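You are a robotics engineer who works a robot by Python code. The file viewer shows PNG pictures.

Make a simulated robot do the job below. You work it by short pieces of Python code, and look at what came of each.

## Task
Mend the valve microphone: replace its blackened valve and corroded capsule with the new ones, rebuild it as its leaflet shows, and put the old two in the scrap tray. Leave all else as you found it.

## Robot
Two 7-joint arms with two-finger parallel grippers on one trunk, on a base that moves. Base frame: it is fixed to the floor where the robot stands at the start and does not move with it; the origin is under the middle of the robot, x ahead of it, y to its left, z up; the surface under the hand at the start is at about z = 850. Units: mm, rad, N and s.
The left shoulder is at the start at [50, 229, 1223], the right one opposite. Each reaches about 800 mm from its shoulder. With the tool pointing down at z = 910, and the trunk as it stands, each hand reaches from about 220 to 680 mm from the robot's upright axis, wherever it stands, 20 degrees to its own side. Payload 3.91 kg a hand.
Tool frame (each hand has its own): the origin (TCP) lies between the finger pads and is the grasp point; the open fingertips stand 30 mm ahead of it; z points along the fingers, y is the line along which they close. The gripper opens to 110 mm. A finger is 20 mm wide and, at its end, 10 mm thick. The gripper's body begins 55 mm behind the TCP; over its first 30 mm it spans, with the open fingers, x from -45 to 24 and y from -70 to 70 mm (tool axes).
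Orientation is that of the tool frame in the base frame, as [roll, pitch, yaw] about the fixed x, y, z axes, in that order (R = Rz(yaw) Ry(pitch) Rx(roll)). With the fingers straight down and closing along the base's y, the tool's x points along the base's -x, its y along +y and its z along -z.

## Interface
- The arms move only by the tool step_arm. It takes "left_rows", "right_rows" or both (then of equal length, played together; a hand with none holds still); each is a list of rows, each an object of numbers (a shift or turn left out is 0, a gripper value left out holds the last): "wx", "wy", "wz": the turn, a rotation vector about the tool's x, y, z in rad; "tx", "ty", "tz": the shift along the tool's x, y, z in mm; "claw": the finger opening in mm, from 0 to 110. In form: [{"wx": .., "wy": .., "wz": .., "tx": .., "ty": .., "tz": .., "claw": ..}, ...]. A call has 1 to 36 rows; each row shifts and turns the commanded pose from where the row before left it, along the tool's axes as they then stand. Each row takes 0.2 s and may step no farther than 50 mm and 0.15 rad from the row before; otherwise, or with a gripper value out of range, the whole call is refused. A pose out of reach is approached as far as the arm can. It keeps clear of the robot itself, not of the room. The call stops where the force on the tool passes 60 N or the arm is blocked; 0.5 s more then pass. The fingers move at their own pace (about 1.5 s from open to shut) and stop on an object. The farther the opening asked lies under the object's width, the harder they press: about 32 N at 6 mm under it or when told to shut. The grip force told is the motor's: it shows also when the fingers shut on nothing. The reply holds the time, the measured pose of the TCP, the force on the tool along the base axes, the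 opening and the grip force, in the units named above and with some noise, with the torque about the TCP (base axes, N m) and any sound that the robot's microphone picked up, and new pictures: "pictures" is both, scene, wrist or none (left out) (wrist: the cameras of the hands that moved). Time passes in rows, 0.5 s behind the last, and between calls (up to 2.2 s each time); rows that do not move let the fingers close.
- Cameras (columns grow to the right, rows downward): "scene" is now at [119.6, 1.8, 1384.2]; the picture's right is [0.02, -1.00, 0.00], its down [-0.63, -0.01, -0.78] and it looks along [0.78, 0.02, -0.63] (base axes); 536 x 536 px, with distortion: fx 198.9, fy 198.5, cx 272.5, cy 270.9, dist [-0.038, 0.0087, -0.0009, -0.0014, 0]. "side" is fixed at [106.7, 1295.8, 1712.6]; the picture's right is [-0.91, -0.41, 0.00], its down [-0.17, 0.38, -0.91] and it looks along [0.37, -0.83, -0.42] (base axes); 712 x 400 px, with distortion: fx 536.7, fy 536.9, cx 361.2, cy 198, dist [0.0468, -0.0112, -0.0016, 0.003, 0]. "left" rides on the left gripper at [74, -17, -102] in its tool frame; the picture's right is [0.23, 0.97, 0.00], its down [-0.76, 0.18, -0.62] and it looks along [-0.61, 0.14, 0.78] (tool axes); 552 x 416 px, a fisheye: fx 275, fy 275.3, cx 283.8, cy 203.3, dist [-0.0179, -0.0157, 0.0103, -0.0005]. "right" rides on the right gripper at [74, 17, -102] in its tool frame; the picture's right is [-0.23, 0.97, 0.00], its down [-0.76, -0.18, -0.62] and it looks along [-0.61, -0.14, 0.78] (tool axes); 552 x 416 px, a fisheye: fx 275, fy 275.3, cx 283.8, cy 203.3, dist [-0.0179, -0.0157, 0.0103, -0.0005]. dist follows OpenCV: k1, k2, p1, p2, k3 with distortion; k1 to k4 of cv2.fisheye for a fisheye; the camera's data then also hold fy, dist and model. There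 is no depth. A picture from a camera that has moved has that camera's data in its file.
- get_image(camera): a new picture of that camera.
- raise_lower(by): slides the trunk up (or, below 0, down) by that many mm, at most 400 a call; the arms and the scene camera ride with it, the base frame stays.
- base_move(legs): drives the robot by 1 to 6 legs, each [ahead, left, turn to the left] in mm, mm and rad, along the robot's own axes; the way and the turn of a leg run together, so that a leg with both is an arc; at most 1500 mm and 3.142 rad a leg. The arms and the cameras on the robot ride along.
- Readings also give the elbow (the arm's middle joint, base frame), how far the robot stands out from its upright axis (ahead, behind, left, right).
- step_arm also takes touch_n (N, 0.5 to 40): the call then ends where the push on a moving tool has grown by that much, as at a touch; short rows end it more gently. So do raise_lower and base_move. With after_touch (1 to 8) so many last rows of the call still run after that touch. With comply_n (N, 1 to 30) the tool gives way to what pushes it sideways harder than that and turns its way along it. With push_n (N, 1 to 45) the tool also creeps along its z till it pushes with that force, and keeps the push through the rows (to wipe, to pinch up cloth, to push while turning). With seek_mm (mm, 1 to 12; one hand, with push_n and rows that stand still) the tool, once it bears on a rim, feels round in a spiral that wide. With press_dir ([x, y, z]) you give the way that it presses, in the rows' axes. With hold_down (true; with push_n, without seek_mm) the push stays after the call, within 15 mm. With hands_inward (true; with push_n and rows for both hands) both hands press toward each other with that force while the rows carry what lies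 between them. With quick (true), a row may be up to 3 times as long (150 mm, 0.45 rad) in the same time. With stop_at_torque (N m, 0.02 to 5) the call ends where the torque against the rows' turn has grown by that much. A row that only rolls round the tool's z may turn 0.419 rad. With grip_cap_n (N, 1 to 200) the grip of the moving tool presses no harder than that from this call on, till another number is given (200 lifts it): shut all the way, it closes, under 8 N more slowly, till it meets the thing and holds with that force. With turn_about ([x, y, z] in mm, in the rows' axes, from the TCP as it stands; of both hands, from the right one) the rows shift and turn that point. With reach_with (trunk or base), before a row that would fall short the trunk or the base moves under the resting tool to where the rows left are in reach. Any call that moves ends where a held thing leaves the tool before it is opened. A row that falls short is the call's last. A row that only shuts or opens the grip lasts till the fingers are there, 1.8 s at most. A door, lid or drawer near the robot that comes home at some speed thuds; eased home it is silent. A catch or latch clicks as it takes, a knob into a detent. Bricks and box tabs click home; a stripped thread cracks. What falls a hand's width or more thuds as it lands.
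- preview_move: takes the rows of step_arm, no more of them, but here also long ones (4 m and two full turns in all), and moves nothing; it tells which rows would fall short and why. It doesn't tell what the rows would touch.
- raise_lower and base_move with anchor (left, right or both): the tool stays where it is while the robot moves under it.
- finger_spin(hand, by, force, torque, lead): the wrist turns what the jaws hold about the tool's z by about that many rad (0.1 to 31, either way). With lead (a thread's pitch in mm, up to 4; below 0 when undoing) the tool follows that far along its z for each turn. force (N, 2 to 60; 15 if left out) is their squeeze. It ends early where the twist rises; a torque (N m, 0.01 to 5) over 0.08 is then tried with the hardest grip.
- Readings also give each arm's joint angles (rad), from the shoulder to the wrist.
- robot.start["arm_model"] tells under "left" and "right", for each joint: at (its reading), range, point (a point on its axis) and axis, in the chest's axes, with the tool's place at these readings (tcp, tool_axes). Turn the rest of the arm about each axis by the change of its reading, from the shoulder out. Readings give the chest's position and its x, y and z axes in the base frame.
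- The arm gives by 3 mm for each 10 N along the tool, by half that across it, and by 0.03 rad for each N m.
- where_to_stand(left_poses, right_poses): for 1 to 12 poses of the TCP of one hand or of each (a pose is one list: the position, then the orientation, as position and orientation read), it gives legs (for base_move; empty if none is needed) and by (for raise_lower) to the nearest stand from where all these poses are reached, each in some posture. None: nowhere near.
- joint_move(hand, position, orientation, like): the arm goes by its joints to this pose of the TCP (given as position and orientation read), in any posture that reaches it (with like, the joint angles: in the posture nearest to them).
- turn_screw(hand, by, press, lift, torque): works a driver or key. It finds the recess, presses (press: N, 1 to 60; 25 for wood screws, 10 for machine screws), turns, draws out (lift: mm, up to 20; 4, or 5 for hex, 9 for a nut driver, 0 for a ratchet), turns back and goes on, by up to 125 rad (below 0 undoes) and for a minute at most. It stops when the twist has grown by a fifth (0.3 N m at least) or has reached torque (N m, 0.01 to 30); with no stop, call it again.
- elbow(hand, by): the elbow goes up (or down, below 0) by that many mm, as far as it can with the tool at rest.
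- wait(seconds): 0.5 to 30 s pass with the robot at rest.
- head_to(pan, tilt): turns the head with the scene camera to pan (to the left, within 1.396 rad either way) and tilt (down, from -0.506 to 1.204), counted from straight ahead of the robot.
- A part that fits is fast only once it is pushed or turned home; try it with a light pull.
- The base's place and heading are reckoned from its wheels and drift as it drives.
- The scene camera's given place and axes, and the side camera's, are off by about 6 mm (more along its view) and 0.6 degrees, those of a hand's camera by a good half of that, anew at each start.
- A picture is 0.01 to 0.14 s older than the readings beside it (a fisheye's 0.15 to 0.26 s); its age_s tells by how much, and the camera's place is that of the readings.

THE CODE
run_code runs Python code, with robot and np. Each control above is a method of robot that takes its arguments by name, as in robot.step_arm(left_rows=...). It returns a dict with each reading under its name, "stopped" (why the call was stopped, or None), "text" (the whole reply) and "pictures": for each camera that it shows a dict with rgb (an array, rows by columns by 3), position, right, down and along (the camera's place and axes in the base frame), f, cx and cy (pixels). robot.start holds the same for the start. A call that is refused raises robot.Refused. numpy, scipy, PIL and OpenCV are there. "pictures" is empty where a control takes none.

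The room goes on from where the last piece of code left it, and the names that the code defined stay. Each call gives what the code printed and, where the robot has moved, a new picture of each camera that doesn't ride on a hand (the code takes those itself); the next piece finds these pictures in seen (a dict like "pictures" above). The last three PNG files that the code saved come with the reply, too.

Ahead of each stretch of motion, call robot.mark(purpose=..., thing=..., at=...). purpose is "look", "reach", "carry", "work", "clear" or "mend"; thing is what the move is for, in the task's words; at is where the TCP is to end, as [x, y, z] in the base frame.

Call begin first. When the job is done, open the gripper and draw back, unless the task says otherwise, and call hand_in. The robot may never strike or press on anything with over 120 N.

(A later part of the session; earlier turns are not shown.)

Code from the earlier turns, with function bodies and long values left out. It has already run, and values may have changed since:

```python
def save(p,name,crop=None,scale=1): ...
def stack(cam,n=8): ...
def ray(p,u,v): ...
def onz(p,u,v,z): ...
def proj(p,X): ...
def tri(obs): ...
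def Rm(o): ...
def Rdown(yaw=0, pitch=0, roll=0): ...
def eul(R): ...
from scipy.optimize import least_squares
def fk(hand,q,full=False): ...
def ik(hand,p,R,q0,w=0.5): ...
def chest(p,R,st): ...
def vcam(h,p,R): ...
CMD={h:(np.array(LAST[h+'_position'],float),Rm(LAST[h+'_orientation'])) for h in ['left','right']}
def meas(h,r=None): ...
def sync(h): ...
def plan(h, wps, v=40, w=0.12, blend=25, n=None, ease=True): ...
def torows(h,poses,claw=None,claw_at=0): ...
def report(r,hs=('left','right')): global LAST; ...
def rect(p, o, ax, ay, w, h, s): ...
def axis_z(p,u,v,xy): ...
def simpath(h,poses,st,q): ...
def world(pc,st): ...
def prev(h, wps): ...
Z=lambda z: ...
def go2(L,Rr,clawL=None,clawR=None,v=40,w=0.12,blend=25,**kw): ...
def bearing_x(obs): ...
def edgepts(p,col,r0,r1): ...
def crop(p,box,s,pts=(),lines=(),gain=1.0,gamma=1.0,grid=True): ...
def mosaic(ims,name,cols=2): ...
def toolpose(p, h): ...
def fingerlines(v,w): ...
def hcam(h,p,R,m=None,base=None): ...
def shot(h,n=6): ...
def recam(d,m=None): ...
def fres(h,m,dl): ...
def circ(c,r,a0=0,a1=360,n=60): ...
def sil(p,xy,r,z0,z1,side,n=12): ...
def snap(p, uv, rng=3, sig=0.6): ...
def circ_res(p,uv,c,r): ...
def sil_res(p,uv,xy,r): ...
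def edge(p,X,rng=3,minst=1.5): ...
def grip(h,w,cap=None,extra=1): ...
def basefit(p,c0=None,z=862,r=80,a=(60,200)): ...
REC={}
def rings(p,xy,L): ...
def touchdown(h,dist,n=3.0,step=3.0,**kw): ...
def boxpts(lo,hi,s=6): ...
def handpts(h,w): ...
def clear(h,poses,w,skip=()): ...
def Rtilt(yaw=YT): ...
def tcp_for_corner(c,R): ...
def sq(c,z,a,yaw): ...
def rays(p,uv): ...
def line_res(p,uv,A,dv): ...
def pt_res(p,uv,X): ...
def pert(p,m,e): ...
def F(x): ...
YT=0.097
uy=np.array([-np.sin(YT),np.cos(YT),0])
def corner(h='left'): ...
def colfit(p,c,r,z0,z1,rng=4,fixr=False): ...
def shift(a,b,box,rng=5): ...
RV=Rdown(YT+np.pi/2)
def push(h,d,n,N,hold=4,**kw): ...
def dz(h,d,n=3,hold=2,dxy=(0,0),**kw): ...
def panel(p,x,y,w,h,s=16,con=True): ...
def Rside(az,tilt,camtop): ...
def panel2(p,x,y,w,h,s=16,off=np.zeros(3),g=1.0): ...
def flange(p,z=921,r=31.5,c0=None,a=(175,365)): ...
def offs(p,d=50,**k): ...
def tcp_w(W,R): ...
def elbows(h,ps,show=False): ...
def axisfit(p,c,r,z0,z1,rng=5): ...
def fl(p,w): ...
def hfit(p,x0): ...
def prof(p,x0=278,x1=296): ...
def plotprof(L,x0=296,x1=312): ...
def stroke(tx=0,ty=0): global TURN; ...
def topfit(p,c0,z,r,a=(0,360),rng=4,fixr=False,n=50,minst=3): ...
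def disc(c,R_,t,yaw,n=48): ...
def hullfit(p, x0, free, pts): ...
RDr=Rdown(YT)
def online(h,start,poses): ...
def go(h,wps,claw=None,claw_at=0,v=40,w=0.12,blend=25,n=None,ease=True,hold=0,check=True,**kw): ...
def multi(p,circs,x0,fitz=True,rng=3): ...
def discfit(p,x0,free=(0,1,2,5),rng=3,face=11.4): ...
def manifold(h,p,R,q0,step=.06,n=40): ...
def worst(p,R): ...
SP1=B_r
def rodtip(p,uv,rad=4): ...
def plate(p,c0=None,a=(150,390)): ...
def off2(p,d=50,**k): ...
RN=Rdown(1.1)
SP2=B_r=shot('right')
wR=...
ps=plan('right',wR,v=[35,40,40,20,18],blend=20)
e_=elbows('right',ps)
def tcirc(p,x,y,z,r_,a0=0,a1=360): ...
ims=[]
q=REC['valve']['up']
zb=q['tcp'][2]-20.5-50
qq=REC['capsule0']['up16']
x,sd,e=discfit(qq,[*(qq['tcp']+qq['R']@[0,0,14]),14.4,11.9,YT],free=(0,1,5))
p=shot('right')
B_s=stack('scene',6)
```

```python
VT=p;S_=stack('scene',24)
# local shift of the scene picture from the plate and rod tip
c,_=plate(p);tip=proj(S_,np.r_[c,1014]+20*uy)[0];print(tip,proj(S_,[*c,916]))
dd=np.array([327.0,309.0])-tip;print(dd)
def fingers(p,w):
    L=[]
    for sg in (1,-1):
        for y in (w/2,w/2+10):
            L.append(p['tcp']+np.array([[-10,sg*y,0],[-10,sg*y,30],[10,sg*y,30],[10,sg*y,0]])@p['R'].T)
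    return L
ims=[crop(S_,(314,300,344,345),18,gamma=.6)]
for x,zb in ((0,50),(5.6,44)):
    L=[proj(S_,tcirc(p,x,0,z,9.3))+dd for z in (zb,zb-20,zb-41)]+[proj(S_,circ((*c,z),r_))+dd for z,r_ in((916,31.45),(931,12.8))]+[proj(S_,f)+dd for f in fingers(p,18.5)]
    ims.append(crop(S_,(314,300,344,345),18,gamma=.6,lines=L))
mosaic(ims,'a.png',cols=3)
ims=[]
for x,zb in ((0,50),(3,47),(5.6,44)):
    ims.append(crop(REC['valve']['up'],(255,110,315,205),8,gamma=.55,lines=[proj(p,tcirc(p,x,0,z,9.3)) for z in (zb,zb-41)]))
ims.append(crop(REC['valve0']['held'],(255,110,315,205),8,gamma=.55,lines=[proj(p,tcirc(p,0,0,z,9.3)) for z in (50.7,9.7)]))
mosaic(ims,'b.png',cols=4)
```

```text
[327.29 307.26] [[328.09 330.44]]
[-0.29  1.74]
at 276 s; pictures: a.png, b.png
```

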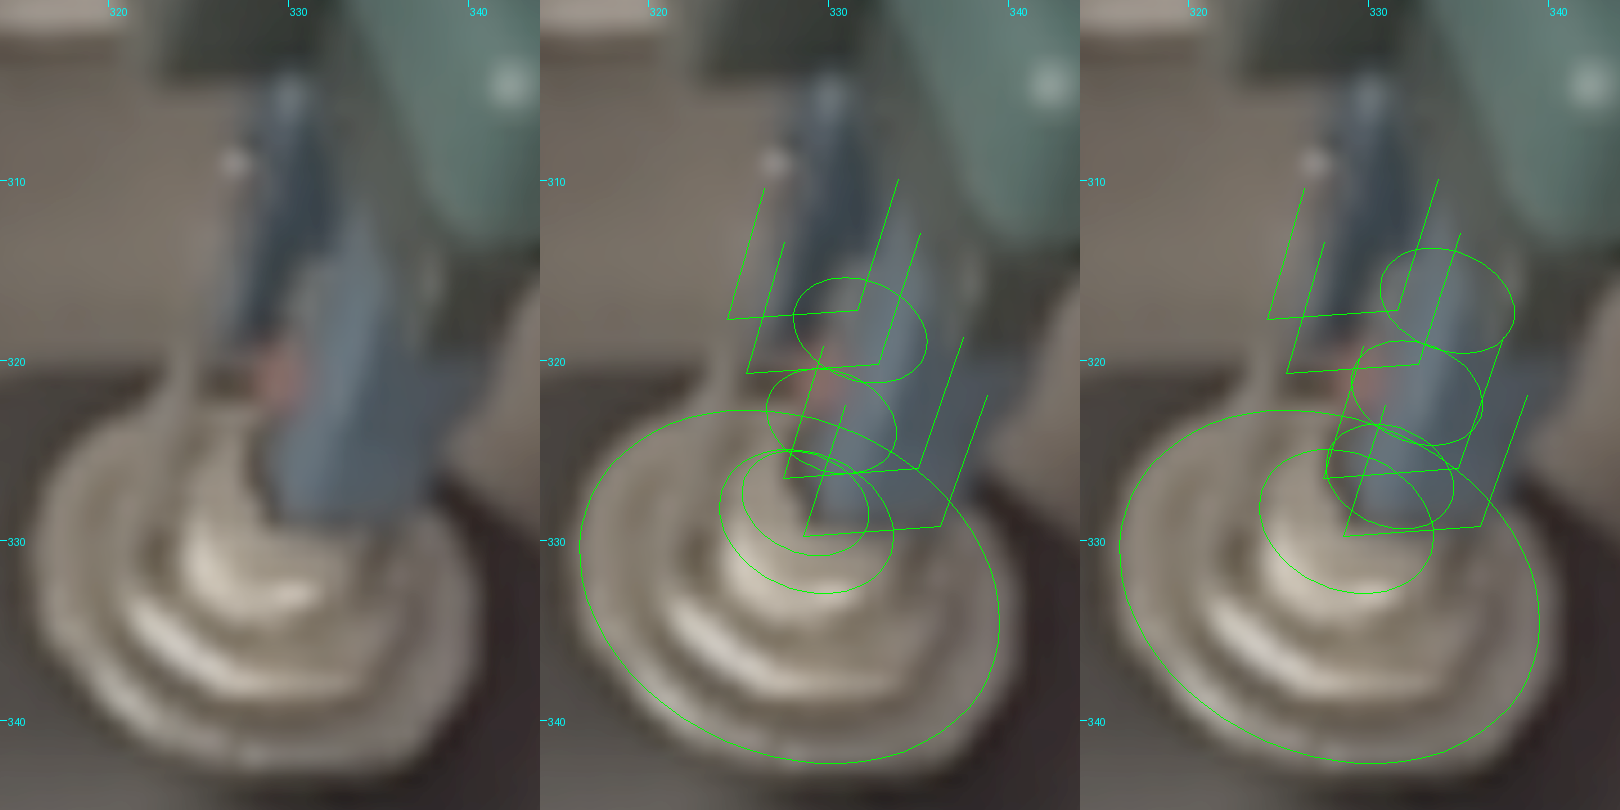

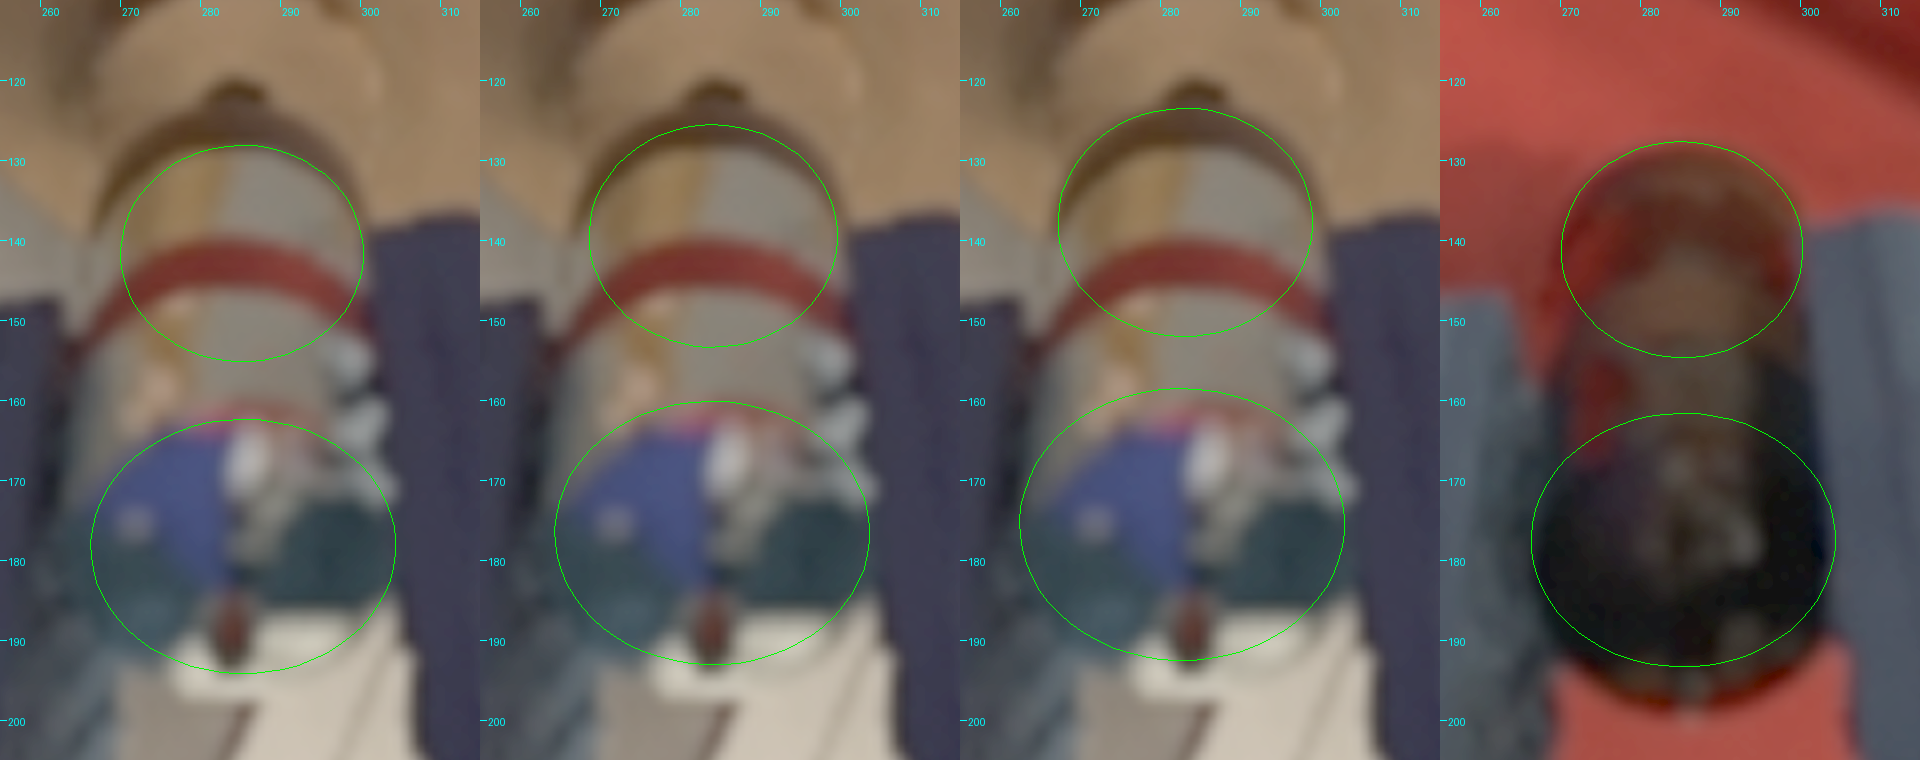

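```python
c=CMD['right'][0].copy();print(c)
r=go('right',[(c+Z(2.5),RV),(c+[-1.2,4.5,2.5],RV)],n=4,ease=False,blend=1,hold=1)
p=shot('right');print('offs',off2(p))
cc,_=plate(p)
crop(p,(235,75,335,205),7,gamma=.75,lines=[proj(p,circ((*cc,931),12.8)),proj(p,circ((*cc,931),3.2)),proj(p,circ((*cc,941),9.4))]).save('a.png')
```

```text
[664.2 -55.3 983.6]
right p [661.6 -51.8 986.7] err [-1.4 -1.   0.6] rot [8. 0. 5.] F [0.3, 0.5, -0.2] T [0.0, -0.01, 0.01] w 18.5 g 19.1 elb [529.0, -315.7, 1228.7]
  >> right joints allow a turn about the tool's z of: [3.491, -2.443]
offs (array([-0.84,  4.24]), 0.26)
at 277 s; pictures: scene, side, a.png
```

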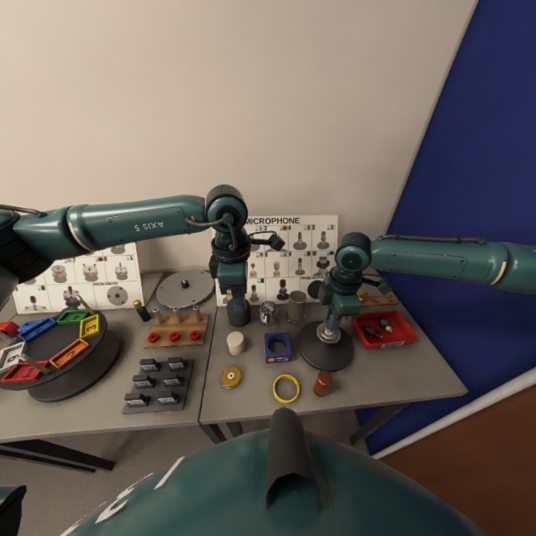

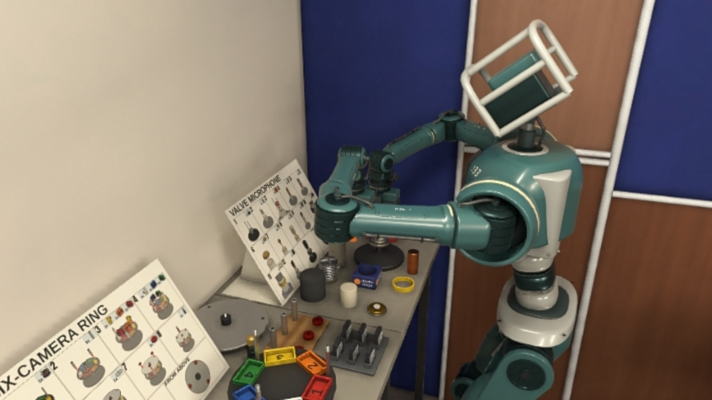

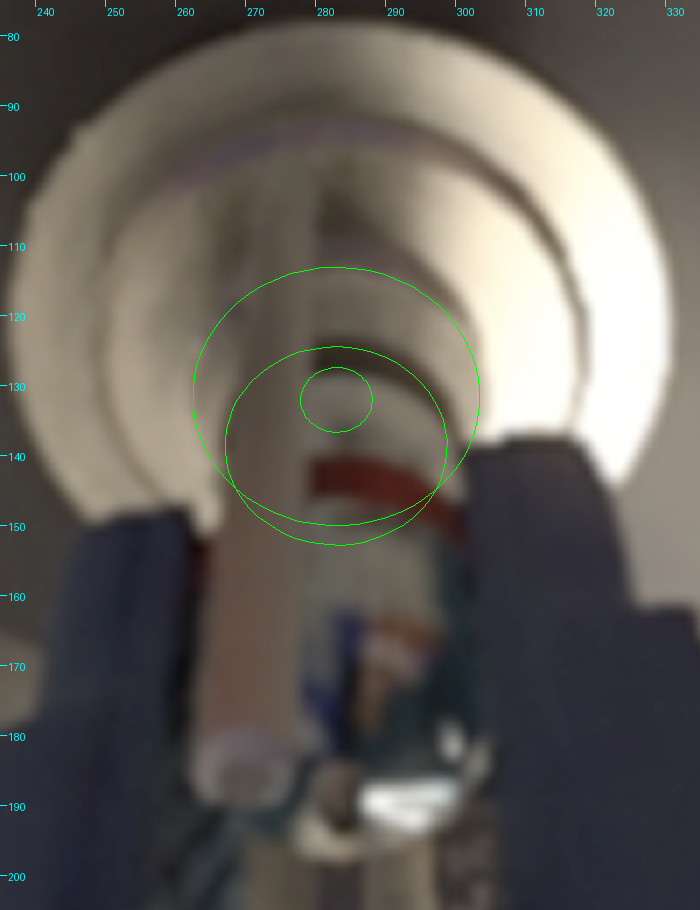

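```python
r=robot.step_arm(right_rows=[dict()]*4,push_n=10,seek_mm=3);report(r,['right'])
p=shot('right');print('offs',off2(p));cc,_=plate(p);S_=stack('scene',12)
mosaic([crop(p,(235,75,335,205),7,gamma=.75,lines=[proj(p,circ((*cc,931),12.8)),proj(p,circ((*cc,931),9.4))]),crop(S_,(310,295,350,347),17.5,gamma=.6)],'a.png')
```

```text
STOPPED: stopped in row 4 (right hand): it sank and bears again, or is held from two sides; the commanded pose is now the measured one
right p [662.3 -51.2 977.7] err [-0.7 -0.4 -8.4] rot [6. 0. 5.] F [-3.3, -0.7, -0.1] T [0.08, 0.04, 0.0] w 18.5 g 19.0 elb [532.1, -316.2, 1220.0]
  >> right joints allow a turn about the tool's z of: [3.491, -2.443] | the right tool went since the first touch: [0.4, 0.4, -6.8] | heard: snap | stopped in row 4 (right hand): it sank and bears again, or is held from two sides; the commanded pose is now the measured one
offs (array([-0.75,  4.53]), 0.37)
at 280 s; pictures: scene, side, a.png
```

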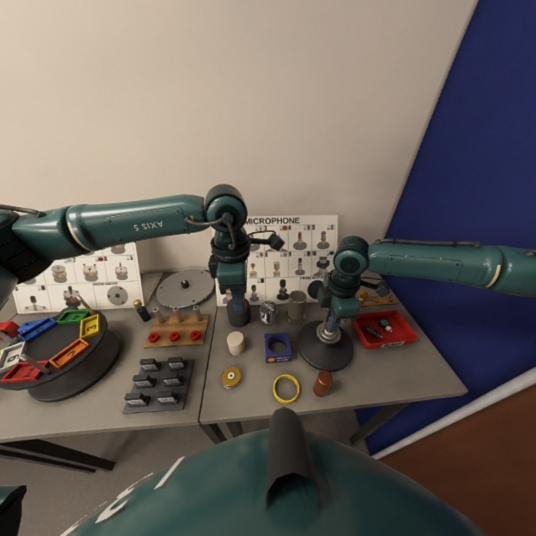

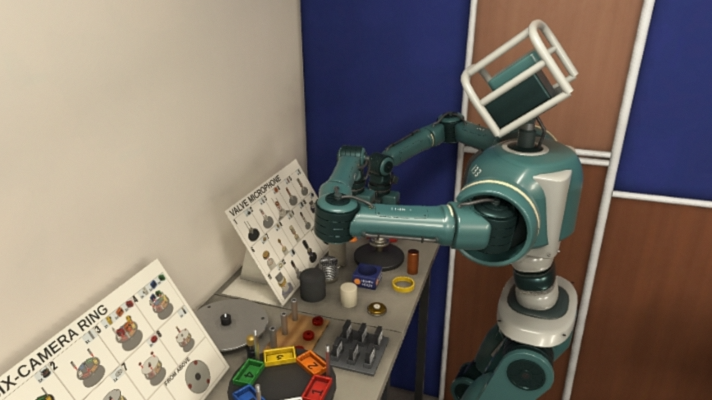

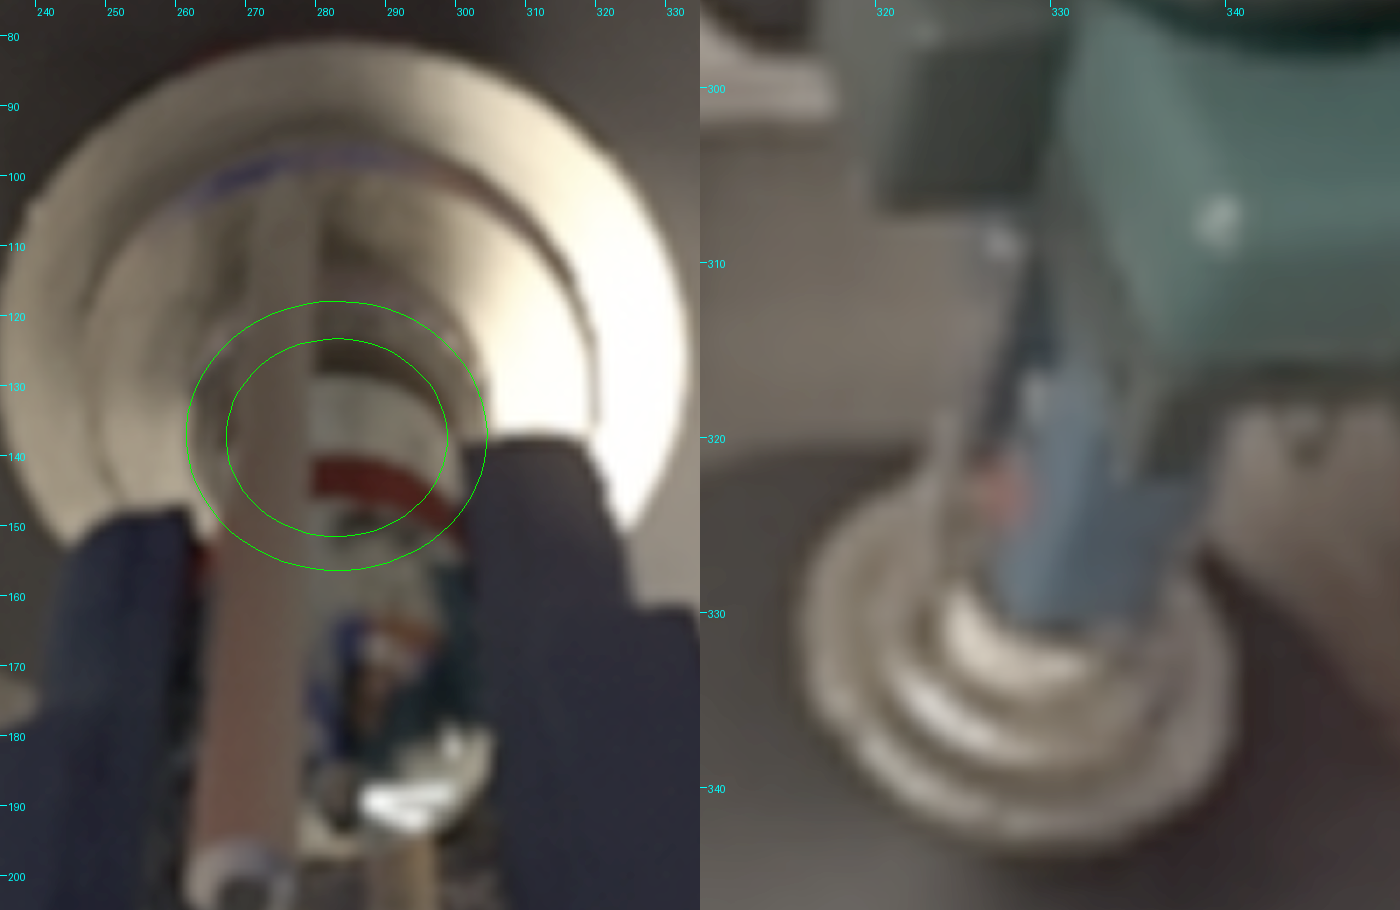

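```python
sync('right')
r=go('right',[(CMD['right'][0]+[-.4,0,3],None)],n=6,ease=False,touch_n=2.5,check=False)
p=shot('right');print('offs',off2(p))
```

```text
STOPPED: stopped in row 5 (right hand): the force on the tool changed by as much as was asked; the commanded pose now lies on the row's line, as far along as the tool got
right p [662.2 -51.2 977.7] err [-0.1   0.   -0.01] rot [-3.  1.  1.] F [-0.5, -0.2, -0.6] T [0.02, -0.02, 0.03] w 18.5 g 19.4 elb [530.3, -316.1, 1223.3]
  >> right joints allow a turn about the tool's z of: [3.491, -2.443] | stopped in row 5 (right hand): the force on the tool changed by as much as was asked; the commanded pose now lies on the row's line, as far along as the tool got
offs (array([-0.74,  4.51]), 0.38)
at 281 s; pictures: scene, side
```

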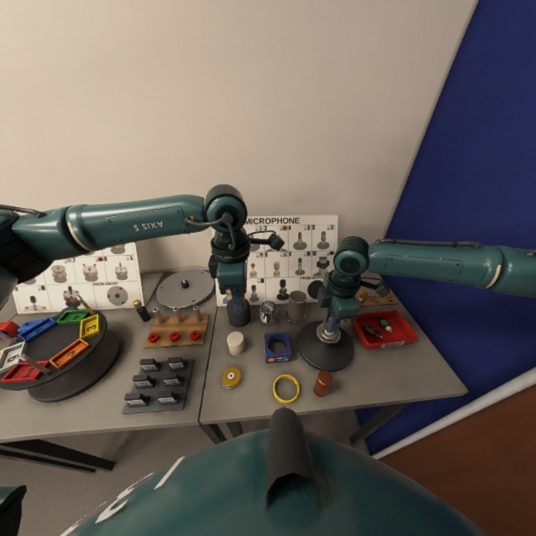

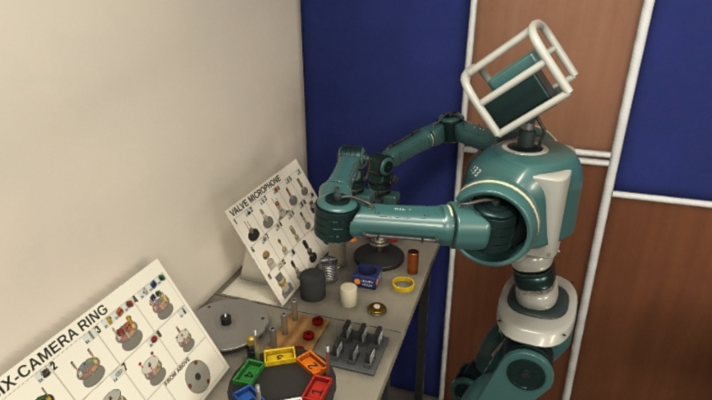

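```python
robot.mark(purpose='clear',thing='new valve',at=[835,-214,975])
grip('right',34,extra=0)
REC['valve']['oimg']=shot('right')
c=CMD['right'][0].copy()
wR=[(c*[1,1,0]+Z(1066),RV),((775,-120,1075),Rdown(1.0)),((835,-205,1020),Rdown(0.3)),((835.5,-213.5,975),RDr)]
ps=plan('right',wR,v=[25,40,40,30],blend=14);e_=elbows('right',ps);print(e_,len(ps),clear('right',ps[6:],44));assert e_[1]>-2
wL=[((662,-30,1072),RV),((663.8,-55.8,1070),RV),((663.8,-55.8,1032),RV)]
a=plan('left',wL,v=[40,20,15],blend=8);k=8;a=[CMD['left']]*k+a;n=max(len(a),len(ps));a+=[a[-1]]*(n-len(a)+1);ps+=[ps[-1]]*(n-len(ps)+1)
rows=dict(left_rows=torows('left',a),right_rows=torows('right',ps,44,claw_at=7))
t=robot.preview_move(**rows)['text'];assert 'every row' in t,t
robot.mark(purpose='carry',thing='damper ring',at=[663.8,-55.8,968])
r=robot.step_arm(**rows);CMD['left']=a[-1];CMD['right']=ps[-1];report(r)
p=shot('left');SP4=shot('right');print('offs',off2(p),'was',off2(REC['damper']['up']),off2(REC['damper']['img']))
mosaic([crop(p,(225,60,335,200),6.5,gamma=.75),crop(REC['damper']['up'],(225,60,335,200),6.5,gamma=.75)],'a.png');crop(SP4,(200,60,380,220),5,gamma=.75).save('b.png')
```

```text
right p [662.3 -51.2 977.8] err [0.   0.   0.09] rot [-3.  1.  1.] F [0.5, 0.6, 0.6] T [-0.04, 0.01, -0.01] w 33.8 g 0.1 elb [530.3, -316.1, 1223.3]
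  >> right joints allow a turn about the tool's z of: [3.491, -2.443]
('elbow end [ 547. -285. 1212.], wall margin 4, low 1212, err 0.0', np.float64(4.414603010523763)) 19 {('fing', 'column'): 23.8}
left p [ 662.6  -52.7 1033.3] err [-1.2  3.1  1.3] rot [-8. -3.  5.] F [0.6, 0.1, -0.2] T [0.04, 0.01, -0.04] w 26.0 g 9.1 elb [575.2, 237.4, 1231.1]
right p [ 838.5 -213.5  975.2] err [3.  0.  0.2] rot [-9.  3.  4.] F [0.4, 0.0, -0.7] T [-0.02, 0.0, -0.02] w 43.8 g 0.2 elb [550.3, -283.6, 1209.3]
  >> left joints allow a turn about the tool's z of: [2.793, -3.142] | right joints allow a turn about the tool's z of: [2.793, -3.142]
offs (array([0.53, 0.79]), 0.31) was (array([-0.35,  0.01]), 0.31) (array([0.03, 0.45]), 0.52)
at 286 s; pictures: scene, side, a.png, b.png
```

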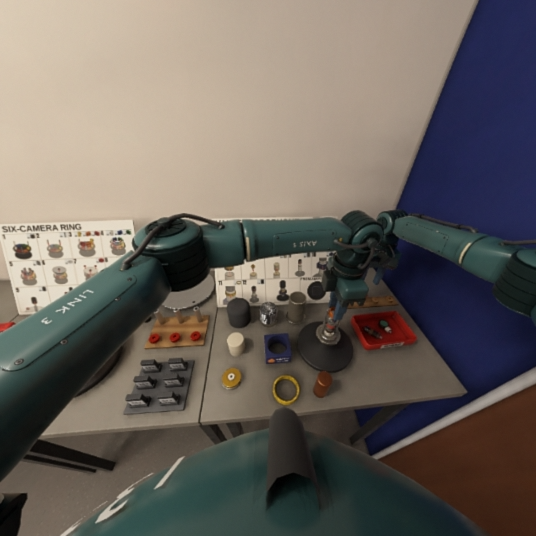

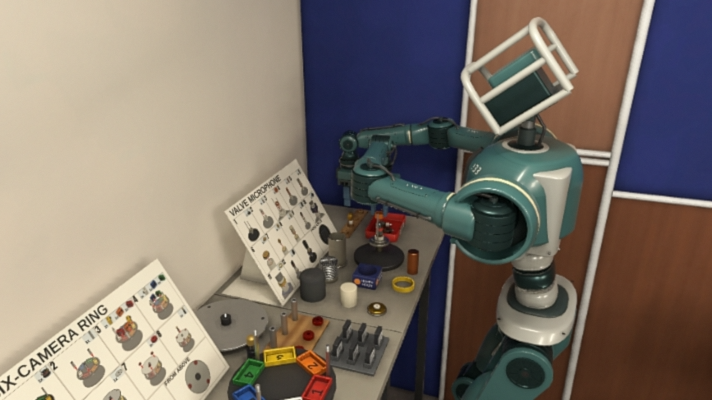

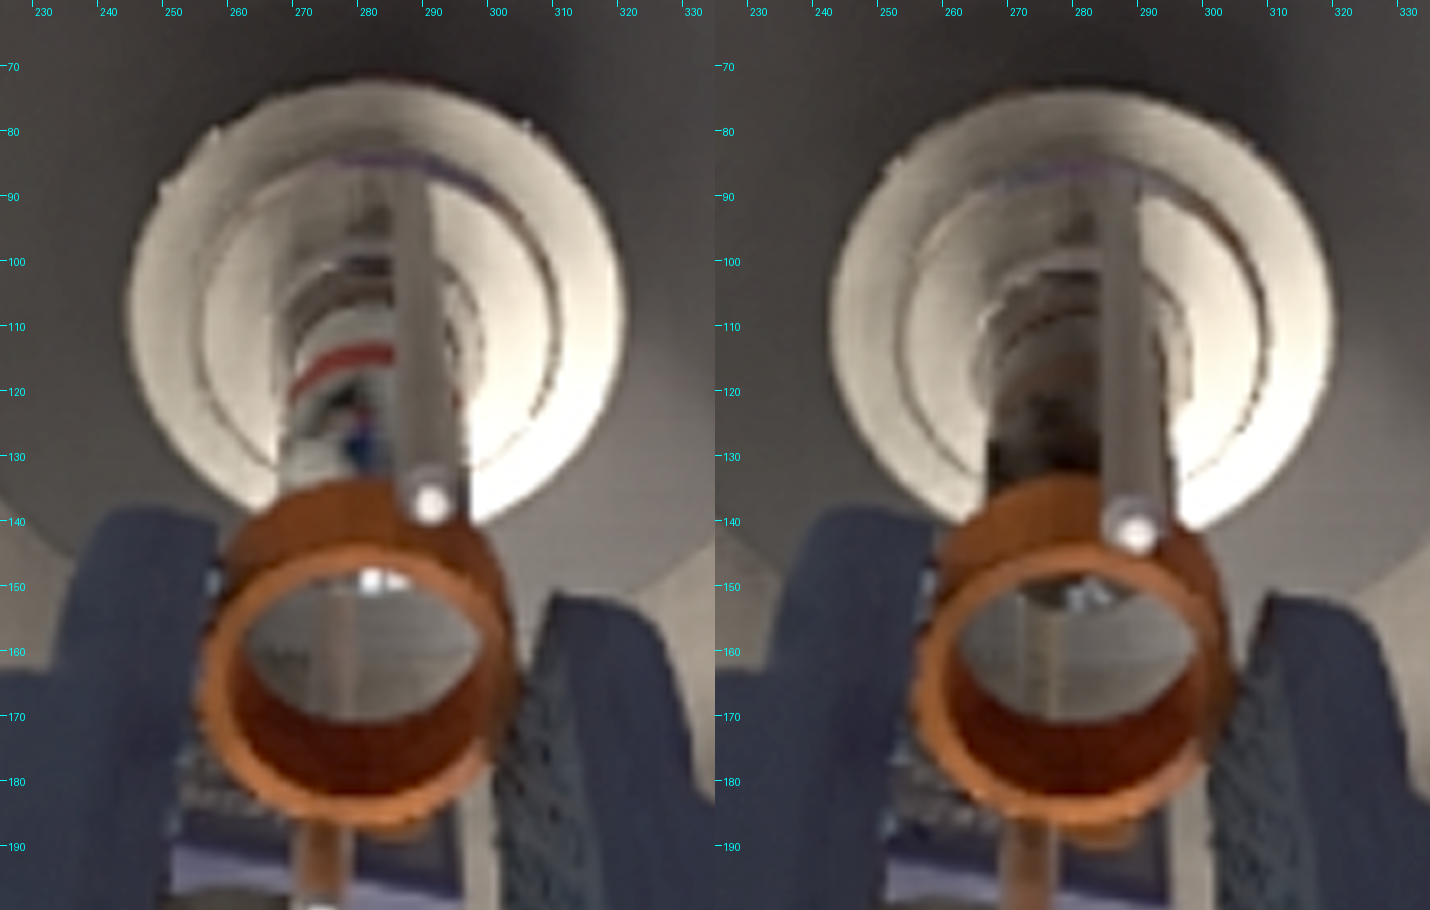

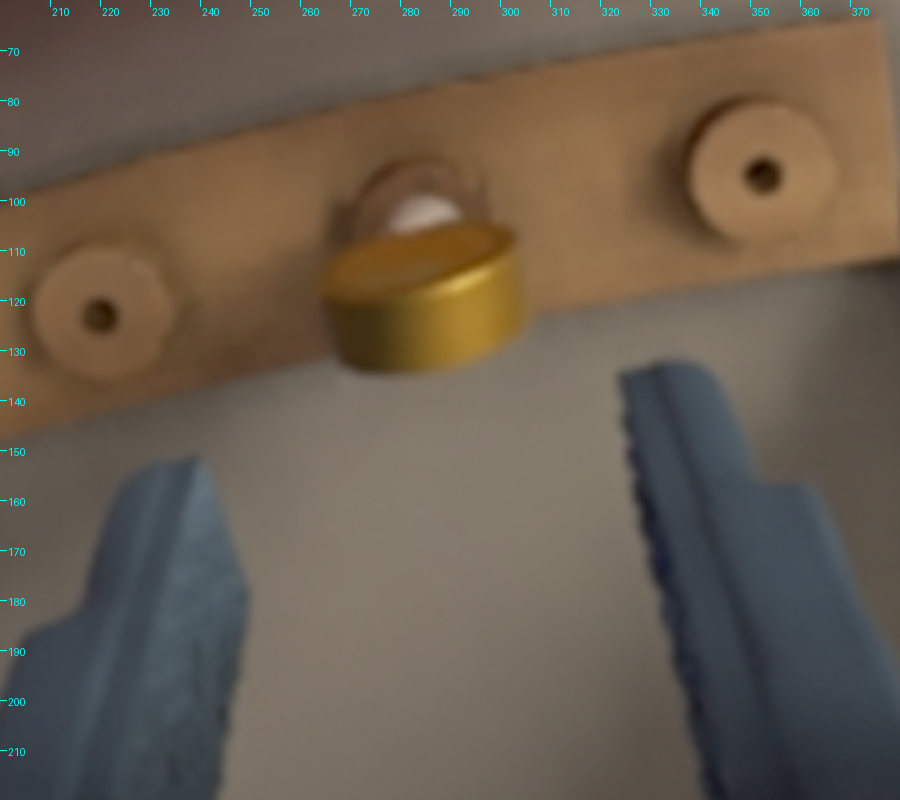

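```python
r=go('left',[((663.4,-56.4,1026),RV),((663.4,-56.4,965),RV)],n=22,ease=False,touch_n=4,blend=.1)
p=shot('left');print('offs',off2(p))
B_d=stack('side',6)
mosaic([crop(p,(200,60,360,240),4.5,gamma=.7),crop(REC['damper']['img'],(200,60,360,240),4.5,gamma=.7)],'a.png');crop(B_d,(345,200,415,275),11).save('b.png')
```

```text
left p [662.2 -53.2 968.4] err [-1.2  3.2  3.4] rot [-8. -3.  5.] F [0.4, 0.3, 1.7] T [0.0, -0.01, 0.02] w 26.0 g 9.4 elb [570.3, 234.0, 1197.8]
  >> left joints allow a turn about the tool's z of: [2.793, -3.142]
offs (array([-0.88,  0.83]), 0.3)
at 291 s; pictures: scene, side, a.png, b.png
```

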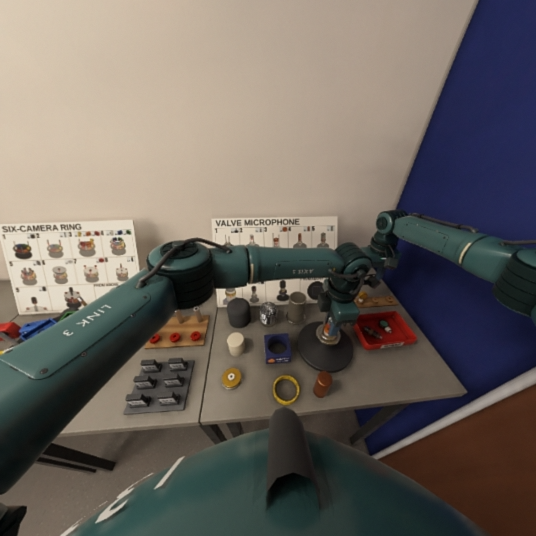

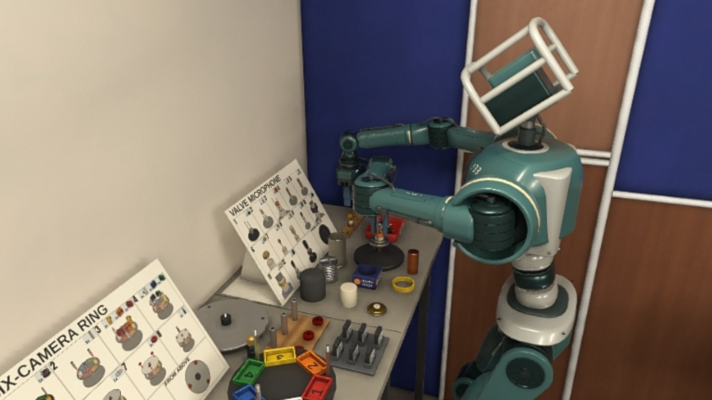

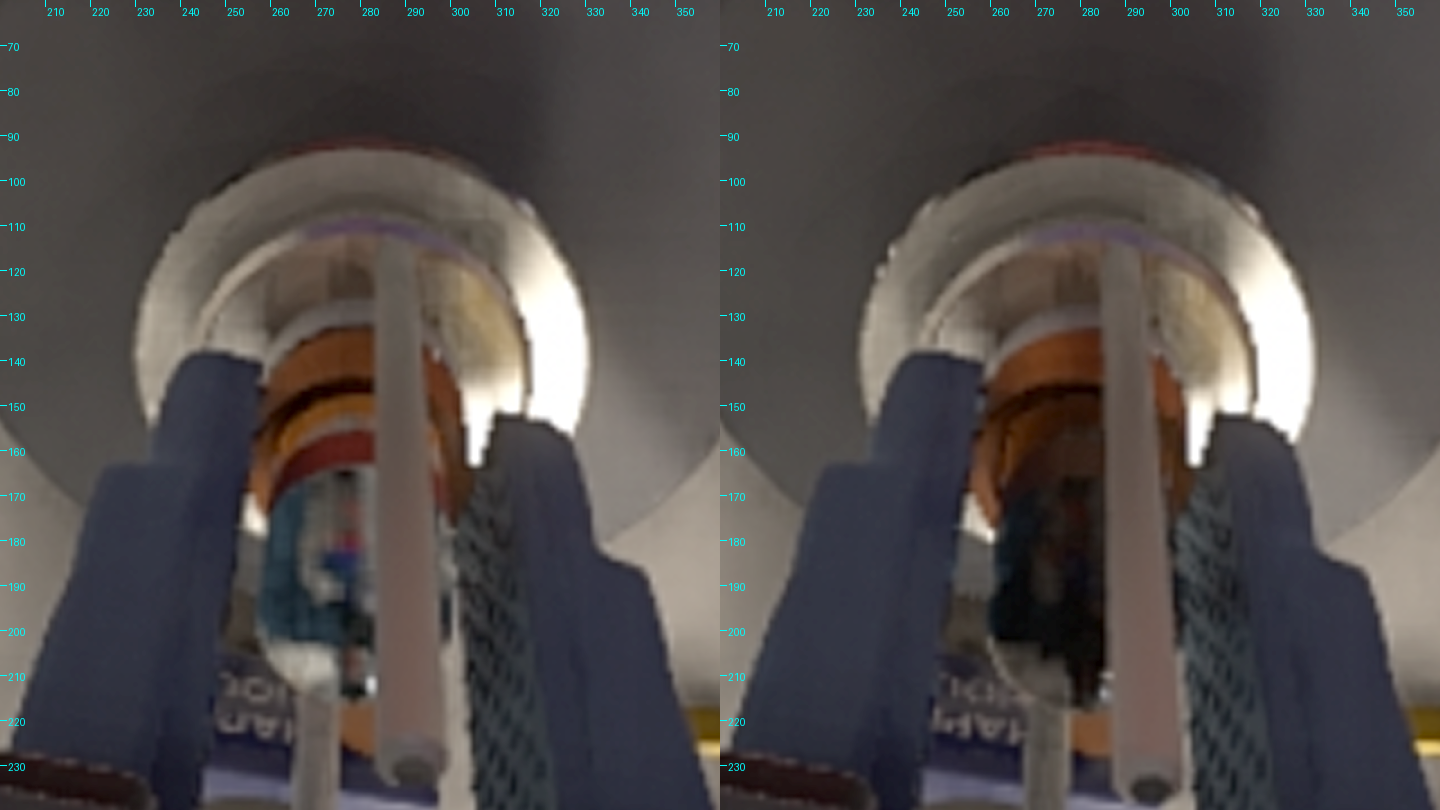

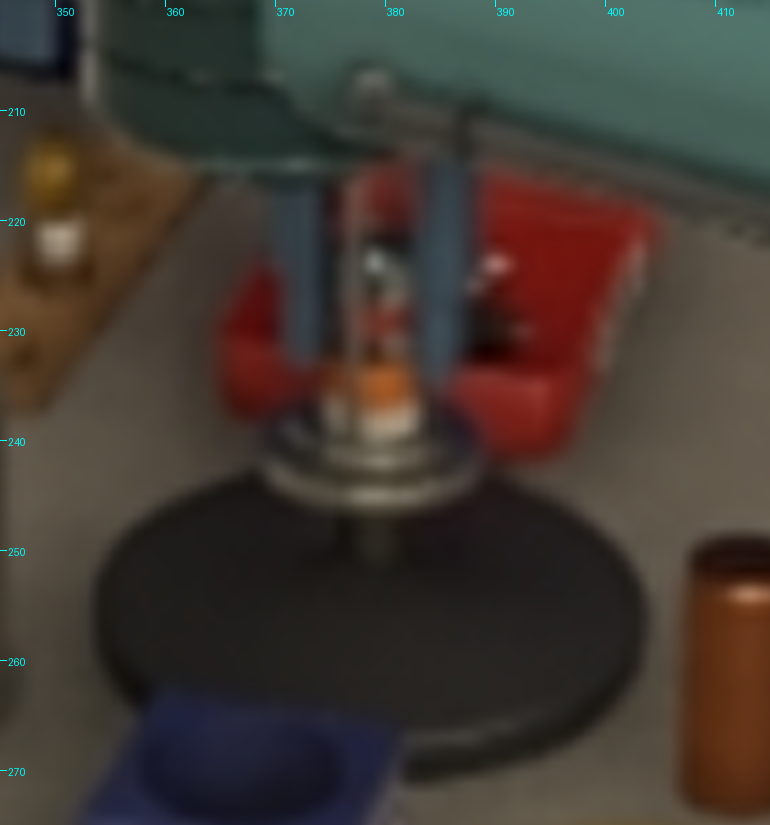

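```python
go('left',[((664.3,-56.9,966),RV)],n=2,ease=False,hold=1)
p=shot('left');print('offs',off2(p))
robot.mark(purpose='clear',thing='damper ring',at=[664,-56,1060])
grip('left',44,extra=0)
REC['damper']['done']=shot('left')
robot.mark(purpose='reach',thing='shield can',at=[540,-25,914])
wL=[((664,-56.5,1062),RV),((560,-30,1045),RV),((540,-25,975),RV),((540,-25,914.2),RV)]
print(clear('left',plan('left',wL,v=[28,40,40,20],blend=22)[4:],44,skip=('shield',)))
r=go('left',wL,v=[28,40,40,20],blend=22,hold=1)
p=shot('left');B_s=stack('scene',6)
mosaic([crop(p,(200,80,360,260),4.5,gamma=.7),crop(REC['shield']['oimg'],(200,80,360,260),4.5,gamma=.7)],'a.png')
print(REC['shield']['tab'][0],REC['shield']['tcmd'][0])
```

```text
left p [662.3 -53.2 968.4] err [-2.   3.7  2.4] rot [-10.  -2.   3.] F [-1.9, 1.1, 2.8] T [-0.02, 0.07, -0.03] w 26.0 g 9.3 elb [572.9, 230.6, 1197.2]
  >> left joints allow a turn about the tool's z of: [2.793, -3.142]
offs (array([-0.86,  0.66]), 0.25)
left p [663.  -53.7 967.7] err [-1.3  3.2  1.7] rot [-8. -0.  3.] F [-0.5, -0.4, -0.1] T [-0.03, 0.0, 0.03] w 44.5 g 0.0 elb [572.9, 230.6, 1197.2]
  >> left joints allow a turn about the tool's z of: [2.793, -3.142]
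{('fing', 'base'): 16.8, ('fing', 'column'): 8.7}
left p [540.2 -22.8 918.5] err [0.2 2.2 4.3] rot [-8. -2.  3.] F [0.2, -0.7, -0.7] T [-0.01, 0.03, 0.01] w 44.5 g 0.1 elb [577.4, 268.4, 1174.1]
  >> left joints allow a turn about the tool's z of: [3.316, -2.793]
[542.2 -22.1 914.2] [540.  -25.  914.2]
at 296 s; pictures: scene, side, a.png
```

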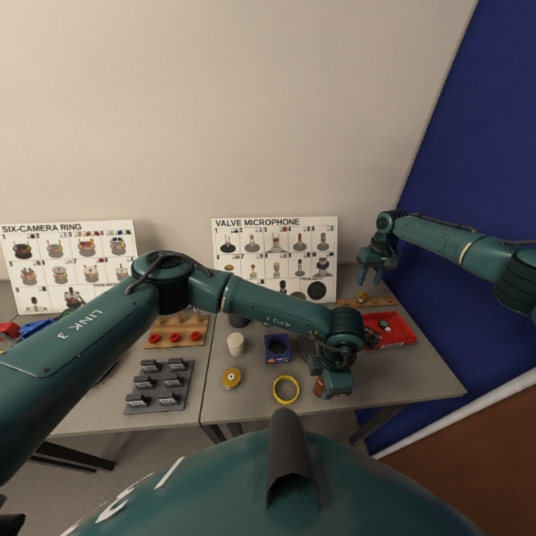

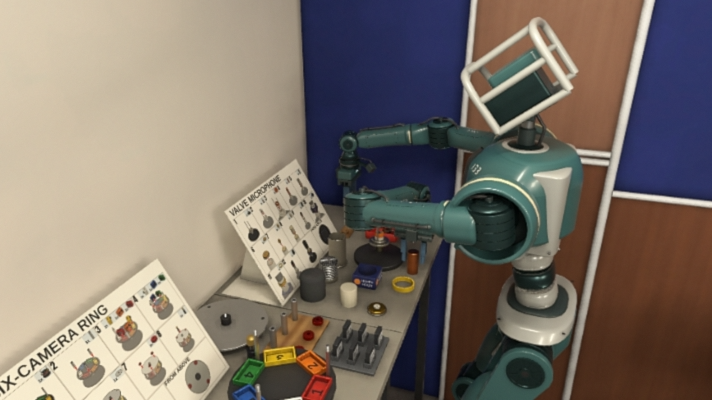

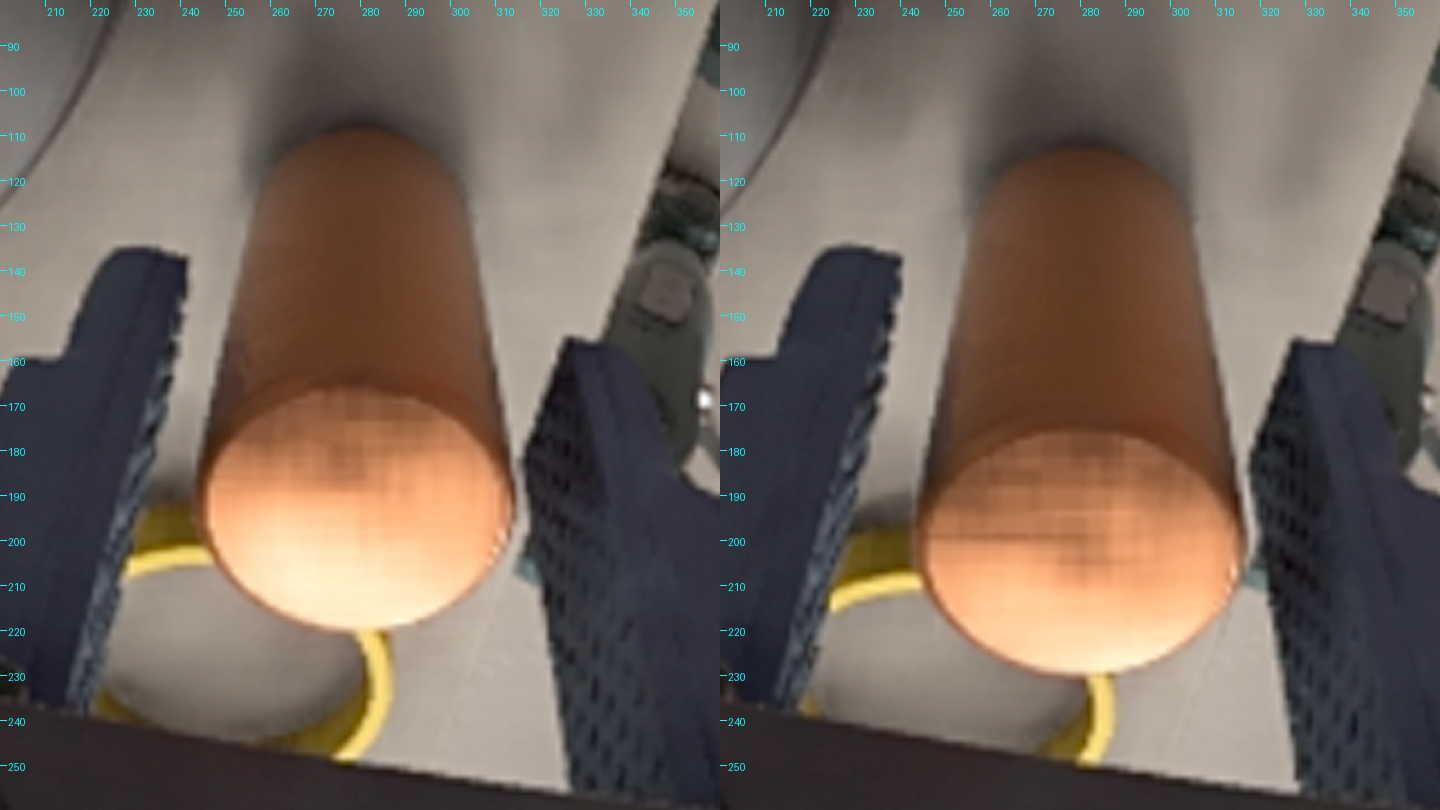

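```python
def tview(p):
    q=dict(p);R=p['R'];F=np.diag([1,-1,-1.])   # virtual frame: tool frame turned so z is up; x stays toward the camera
    T=F@R.T
    q['position']=T@(np.array(p['position'])-p['tcp'])
    for k in ('right','down','along'): q[k]=T@np.array(p[k])
    return q
def relfit(p,circs,x0,rng=4,minst=2.5,show=None):
    # circs: (height above the reference, radius, (a0,a1)); result in tool axes (x, y, z)
    q=tview(p);x=np.array([x0[0],-x0[1],-x0[2]],float)
    for it in range(4):
        es=[edge(q,circ((*x[:2],z+x[2]),r_,*a,36),rng if it==0 else (2 if it==1 else 1.3),minst) for z,r_,a in circs]
        f=lambda y:np.concatenate([circ_res(q,e,[y[0],y[1],z+y[2]],r_) for e,(z,r_,a) in zip(es,circs) if len(e)])
        s=least_squares(f,x,loss='soft_l1',f_scale=.3);x=s.x
    out=np.array([x[0],-x[1],-x[2]])
    if show is not None: show.append(crop(p,(200,70,360,250),4.5,gamma=.7,pts=np.concatenate(es),lines=[proj(q,circ((*x[:2],z+x[2]),r_,*a)) for z,r_,a in circs]))
    return out,round(float(np.std(s.fun)),2)
SH=[(0,16.3,(100,260)),(-70,16.5,(-70,70))]
ims=[]
a,sd=relfit(REC['shield']['oimg'],SH,(0,0,-6),show=ims);print(a,sd)
b,sd=relfit(p,SH,(1,0,0),show=ims);print(b,sd)
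print('mic grip',relfit(REC['shield']['img'],SH,(0,0,-6)),relfit(REC['shield']['timg'],SH,(0,0,-6)))
mosaic(ims,'a.png')
```

```text
[ 0.1   0.19 -7.47] 0.39
[ 0.6  -0.28 -1.14] 0.34
mic grip (array([ 0.36, -0.53, -8.24]), 0.33) (array([-0.05,  0.26, -7.3 ]), 0.38)
at 296 s; pictures: a.png
```

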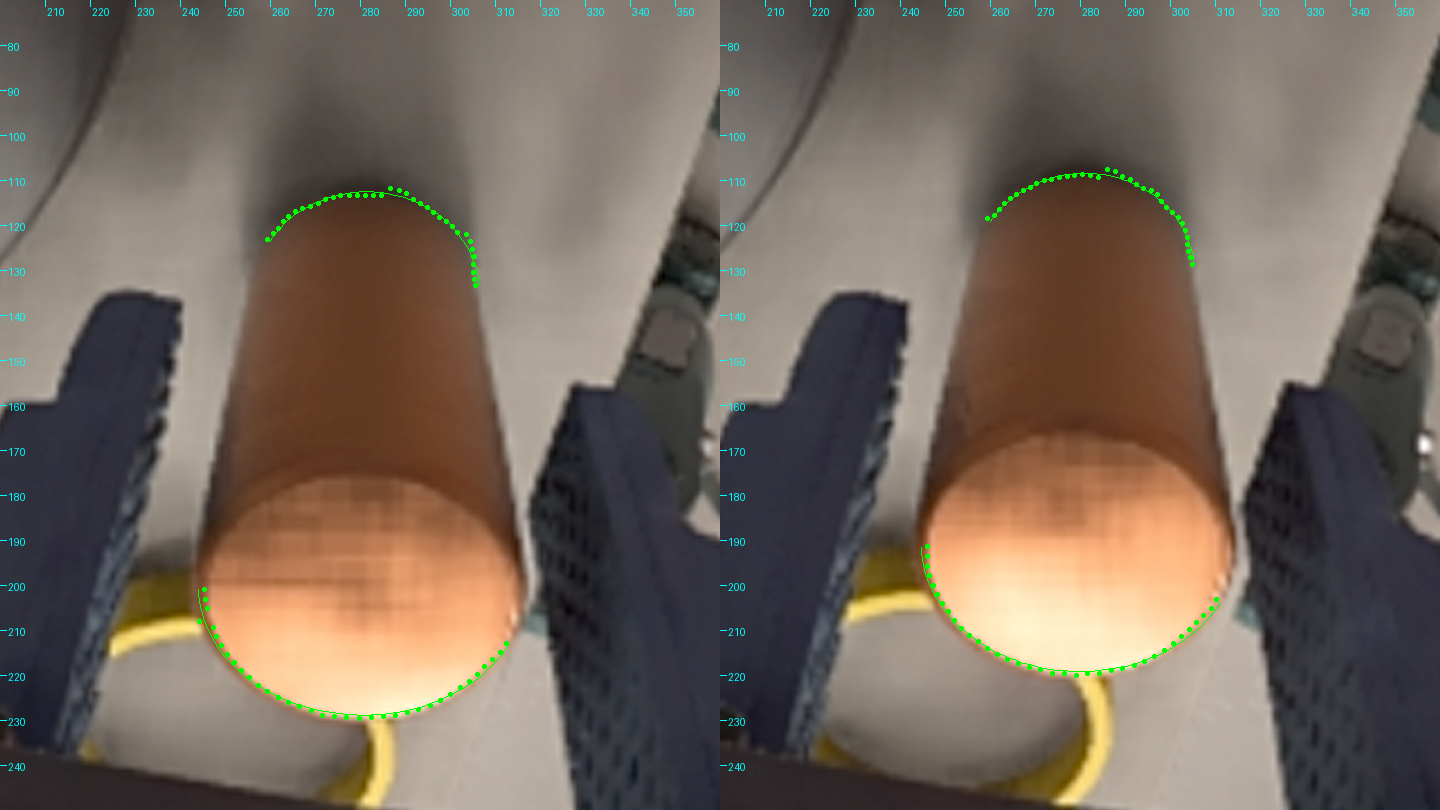

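```python
grip('left',0,cap=18)
robot.mark(purpose='carry',thing='shield can',at=[663.6,-56.3,992])
wL=[((540,-25,1010),RV),((590,-40,1102),RV),((663.6,-56.3,1104),RV),((663.6,-56.3,1089),RV)]
r=go('left',wL,v=[30,40,35,10],blend=22,hold=1)
p=shot('left');ims=[]
rel,sd=relfit(p,SH,(.6,0,-1),show=ims);print('in hand',rel,sd)
def aim(p,rel,depth,**k):
    c,sd=plate(p,**k);X=p['tcp']+p['R']@[rel[0],rel[1],depth];return X[:2]-c,X[2],sd
print('foot - axis',aim(p,rel,rel[2]+70),'| when taken off',aim(REC['shield']['img'],(0.1,0,-7.5),62.5),aim(REC['shield']['up'],(0.1,0,-7.5),62.5))
ims.append(crop(p,(200,40,360,220),4.5,gamma=.7));mosaic(ims,'a.png')
```

```text
left p [540.1 -22.8 918.6] err [0.1 2.2 4.4] rot [-8. -2.  3.] F [-0.1, -0.1, -0.5] T [0.05, -0.01, 0.04] w 33.0 g 15.6 elb [577.4, 268.4, 1174.1]
  >> left joints allow a turn about the tool's z of: [3.316, -2.793]
left p [ 663.2  -49.  1092. ] err [-0.4  7.3  3. ] rot [-8. -2.  3.] F [-1.4, -0.2, -1.0] T [-0.01, -0.01, -0.01] w 33.0 g 16.5 elb [575.7, 237.8, 1261.0]
  >> left joints allow a turn about the tool's z of: [2.793, -3.142]
in hand [-0.23 -0.49 -3.13] 0.22
foot - axis (array([-0.27,  3.63]), np.float64(1025.1342495052652), 0.34) | when taken off (array([-1.15, -0.54]), np.float64(923.7034590981428), 0.44) (array([-0.32, -0.24]), np.float64(1023.9034590981429), 0.47)
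at 300 s; pictures: scene, side, a.png
```

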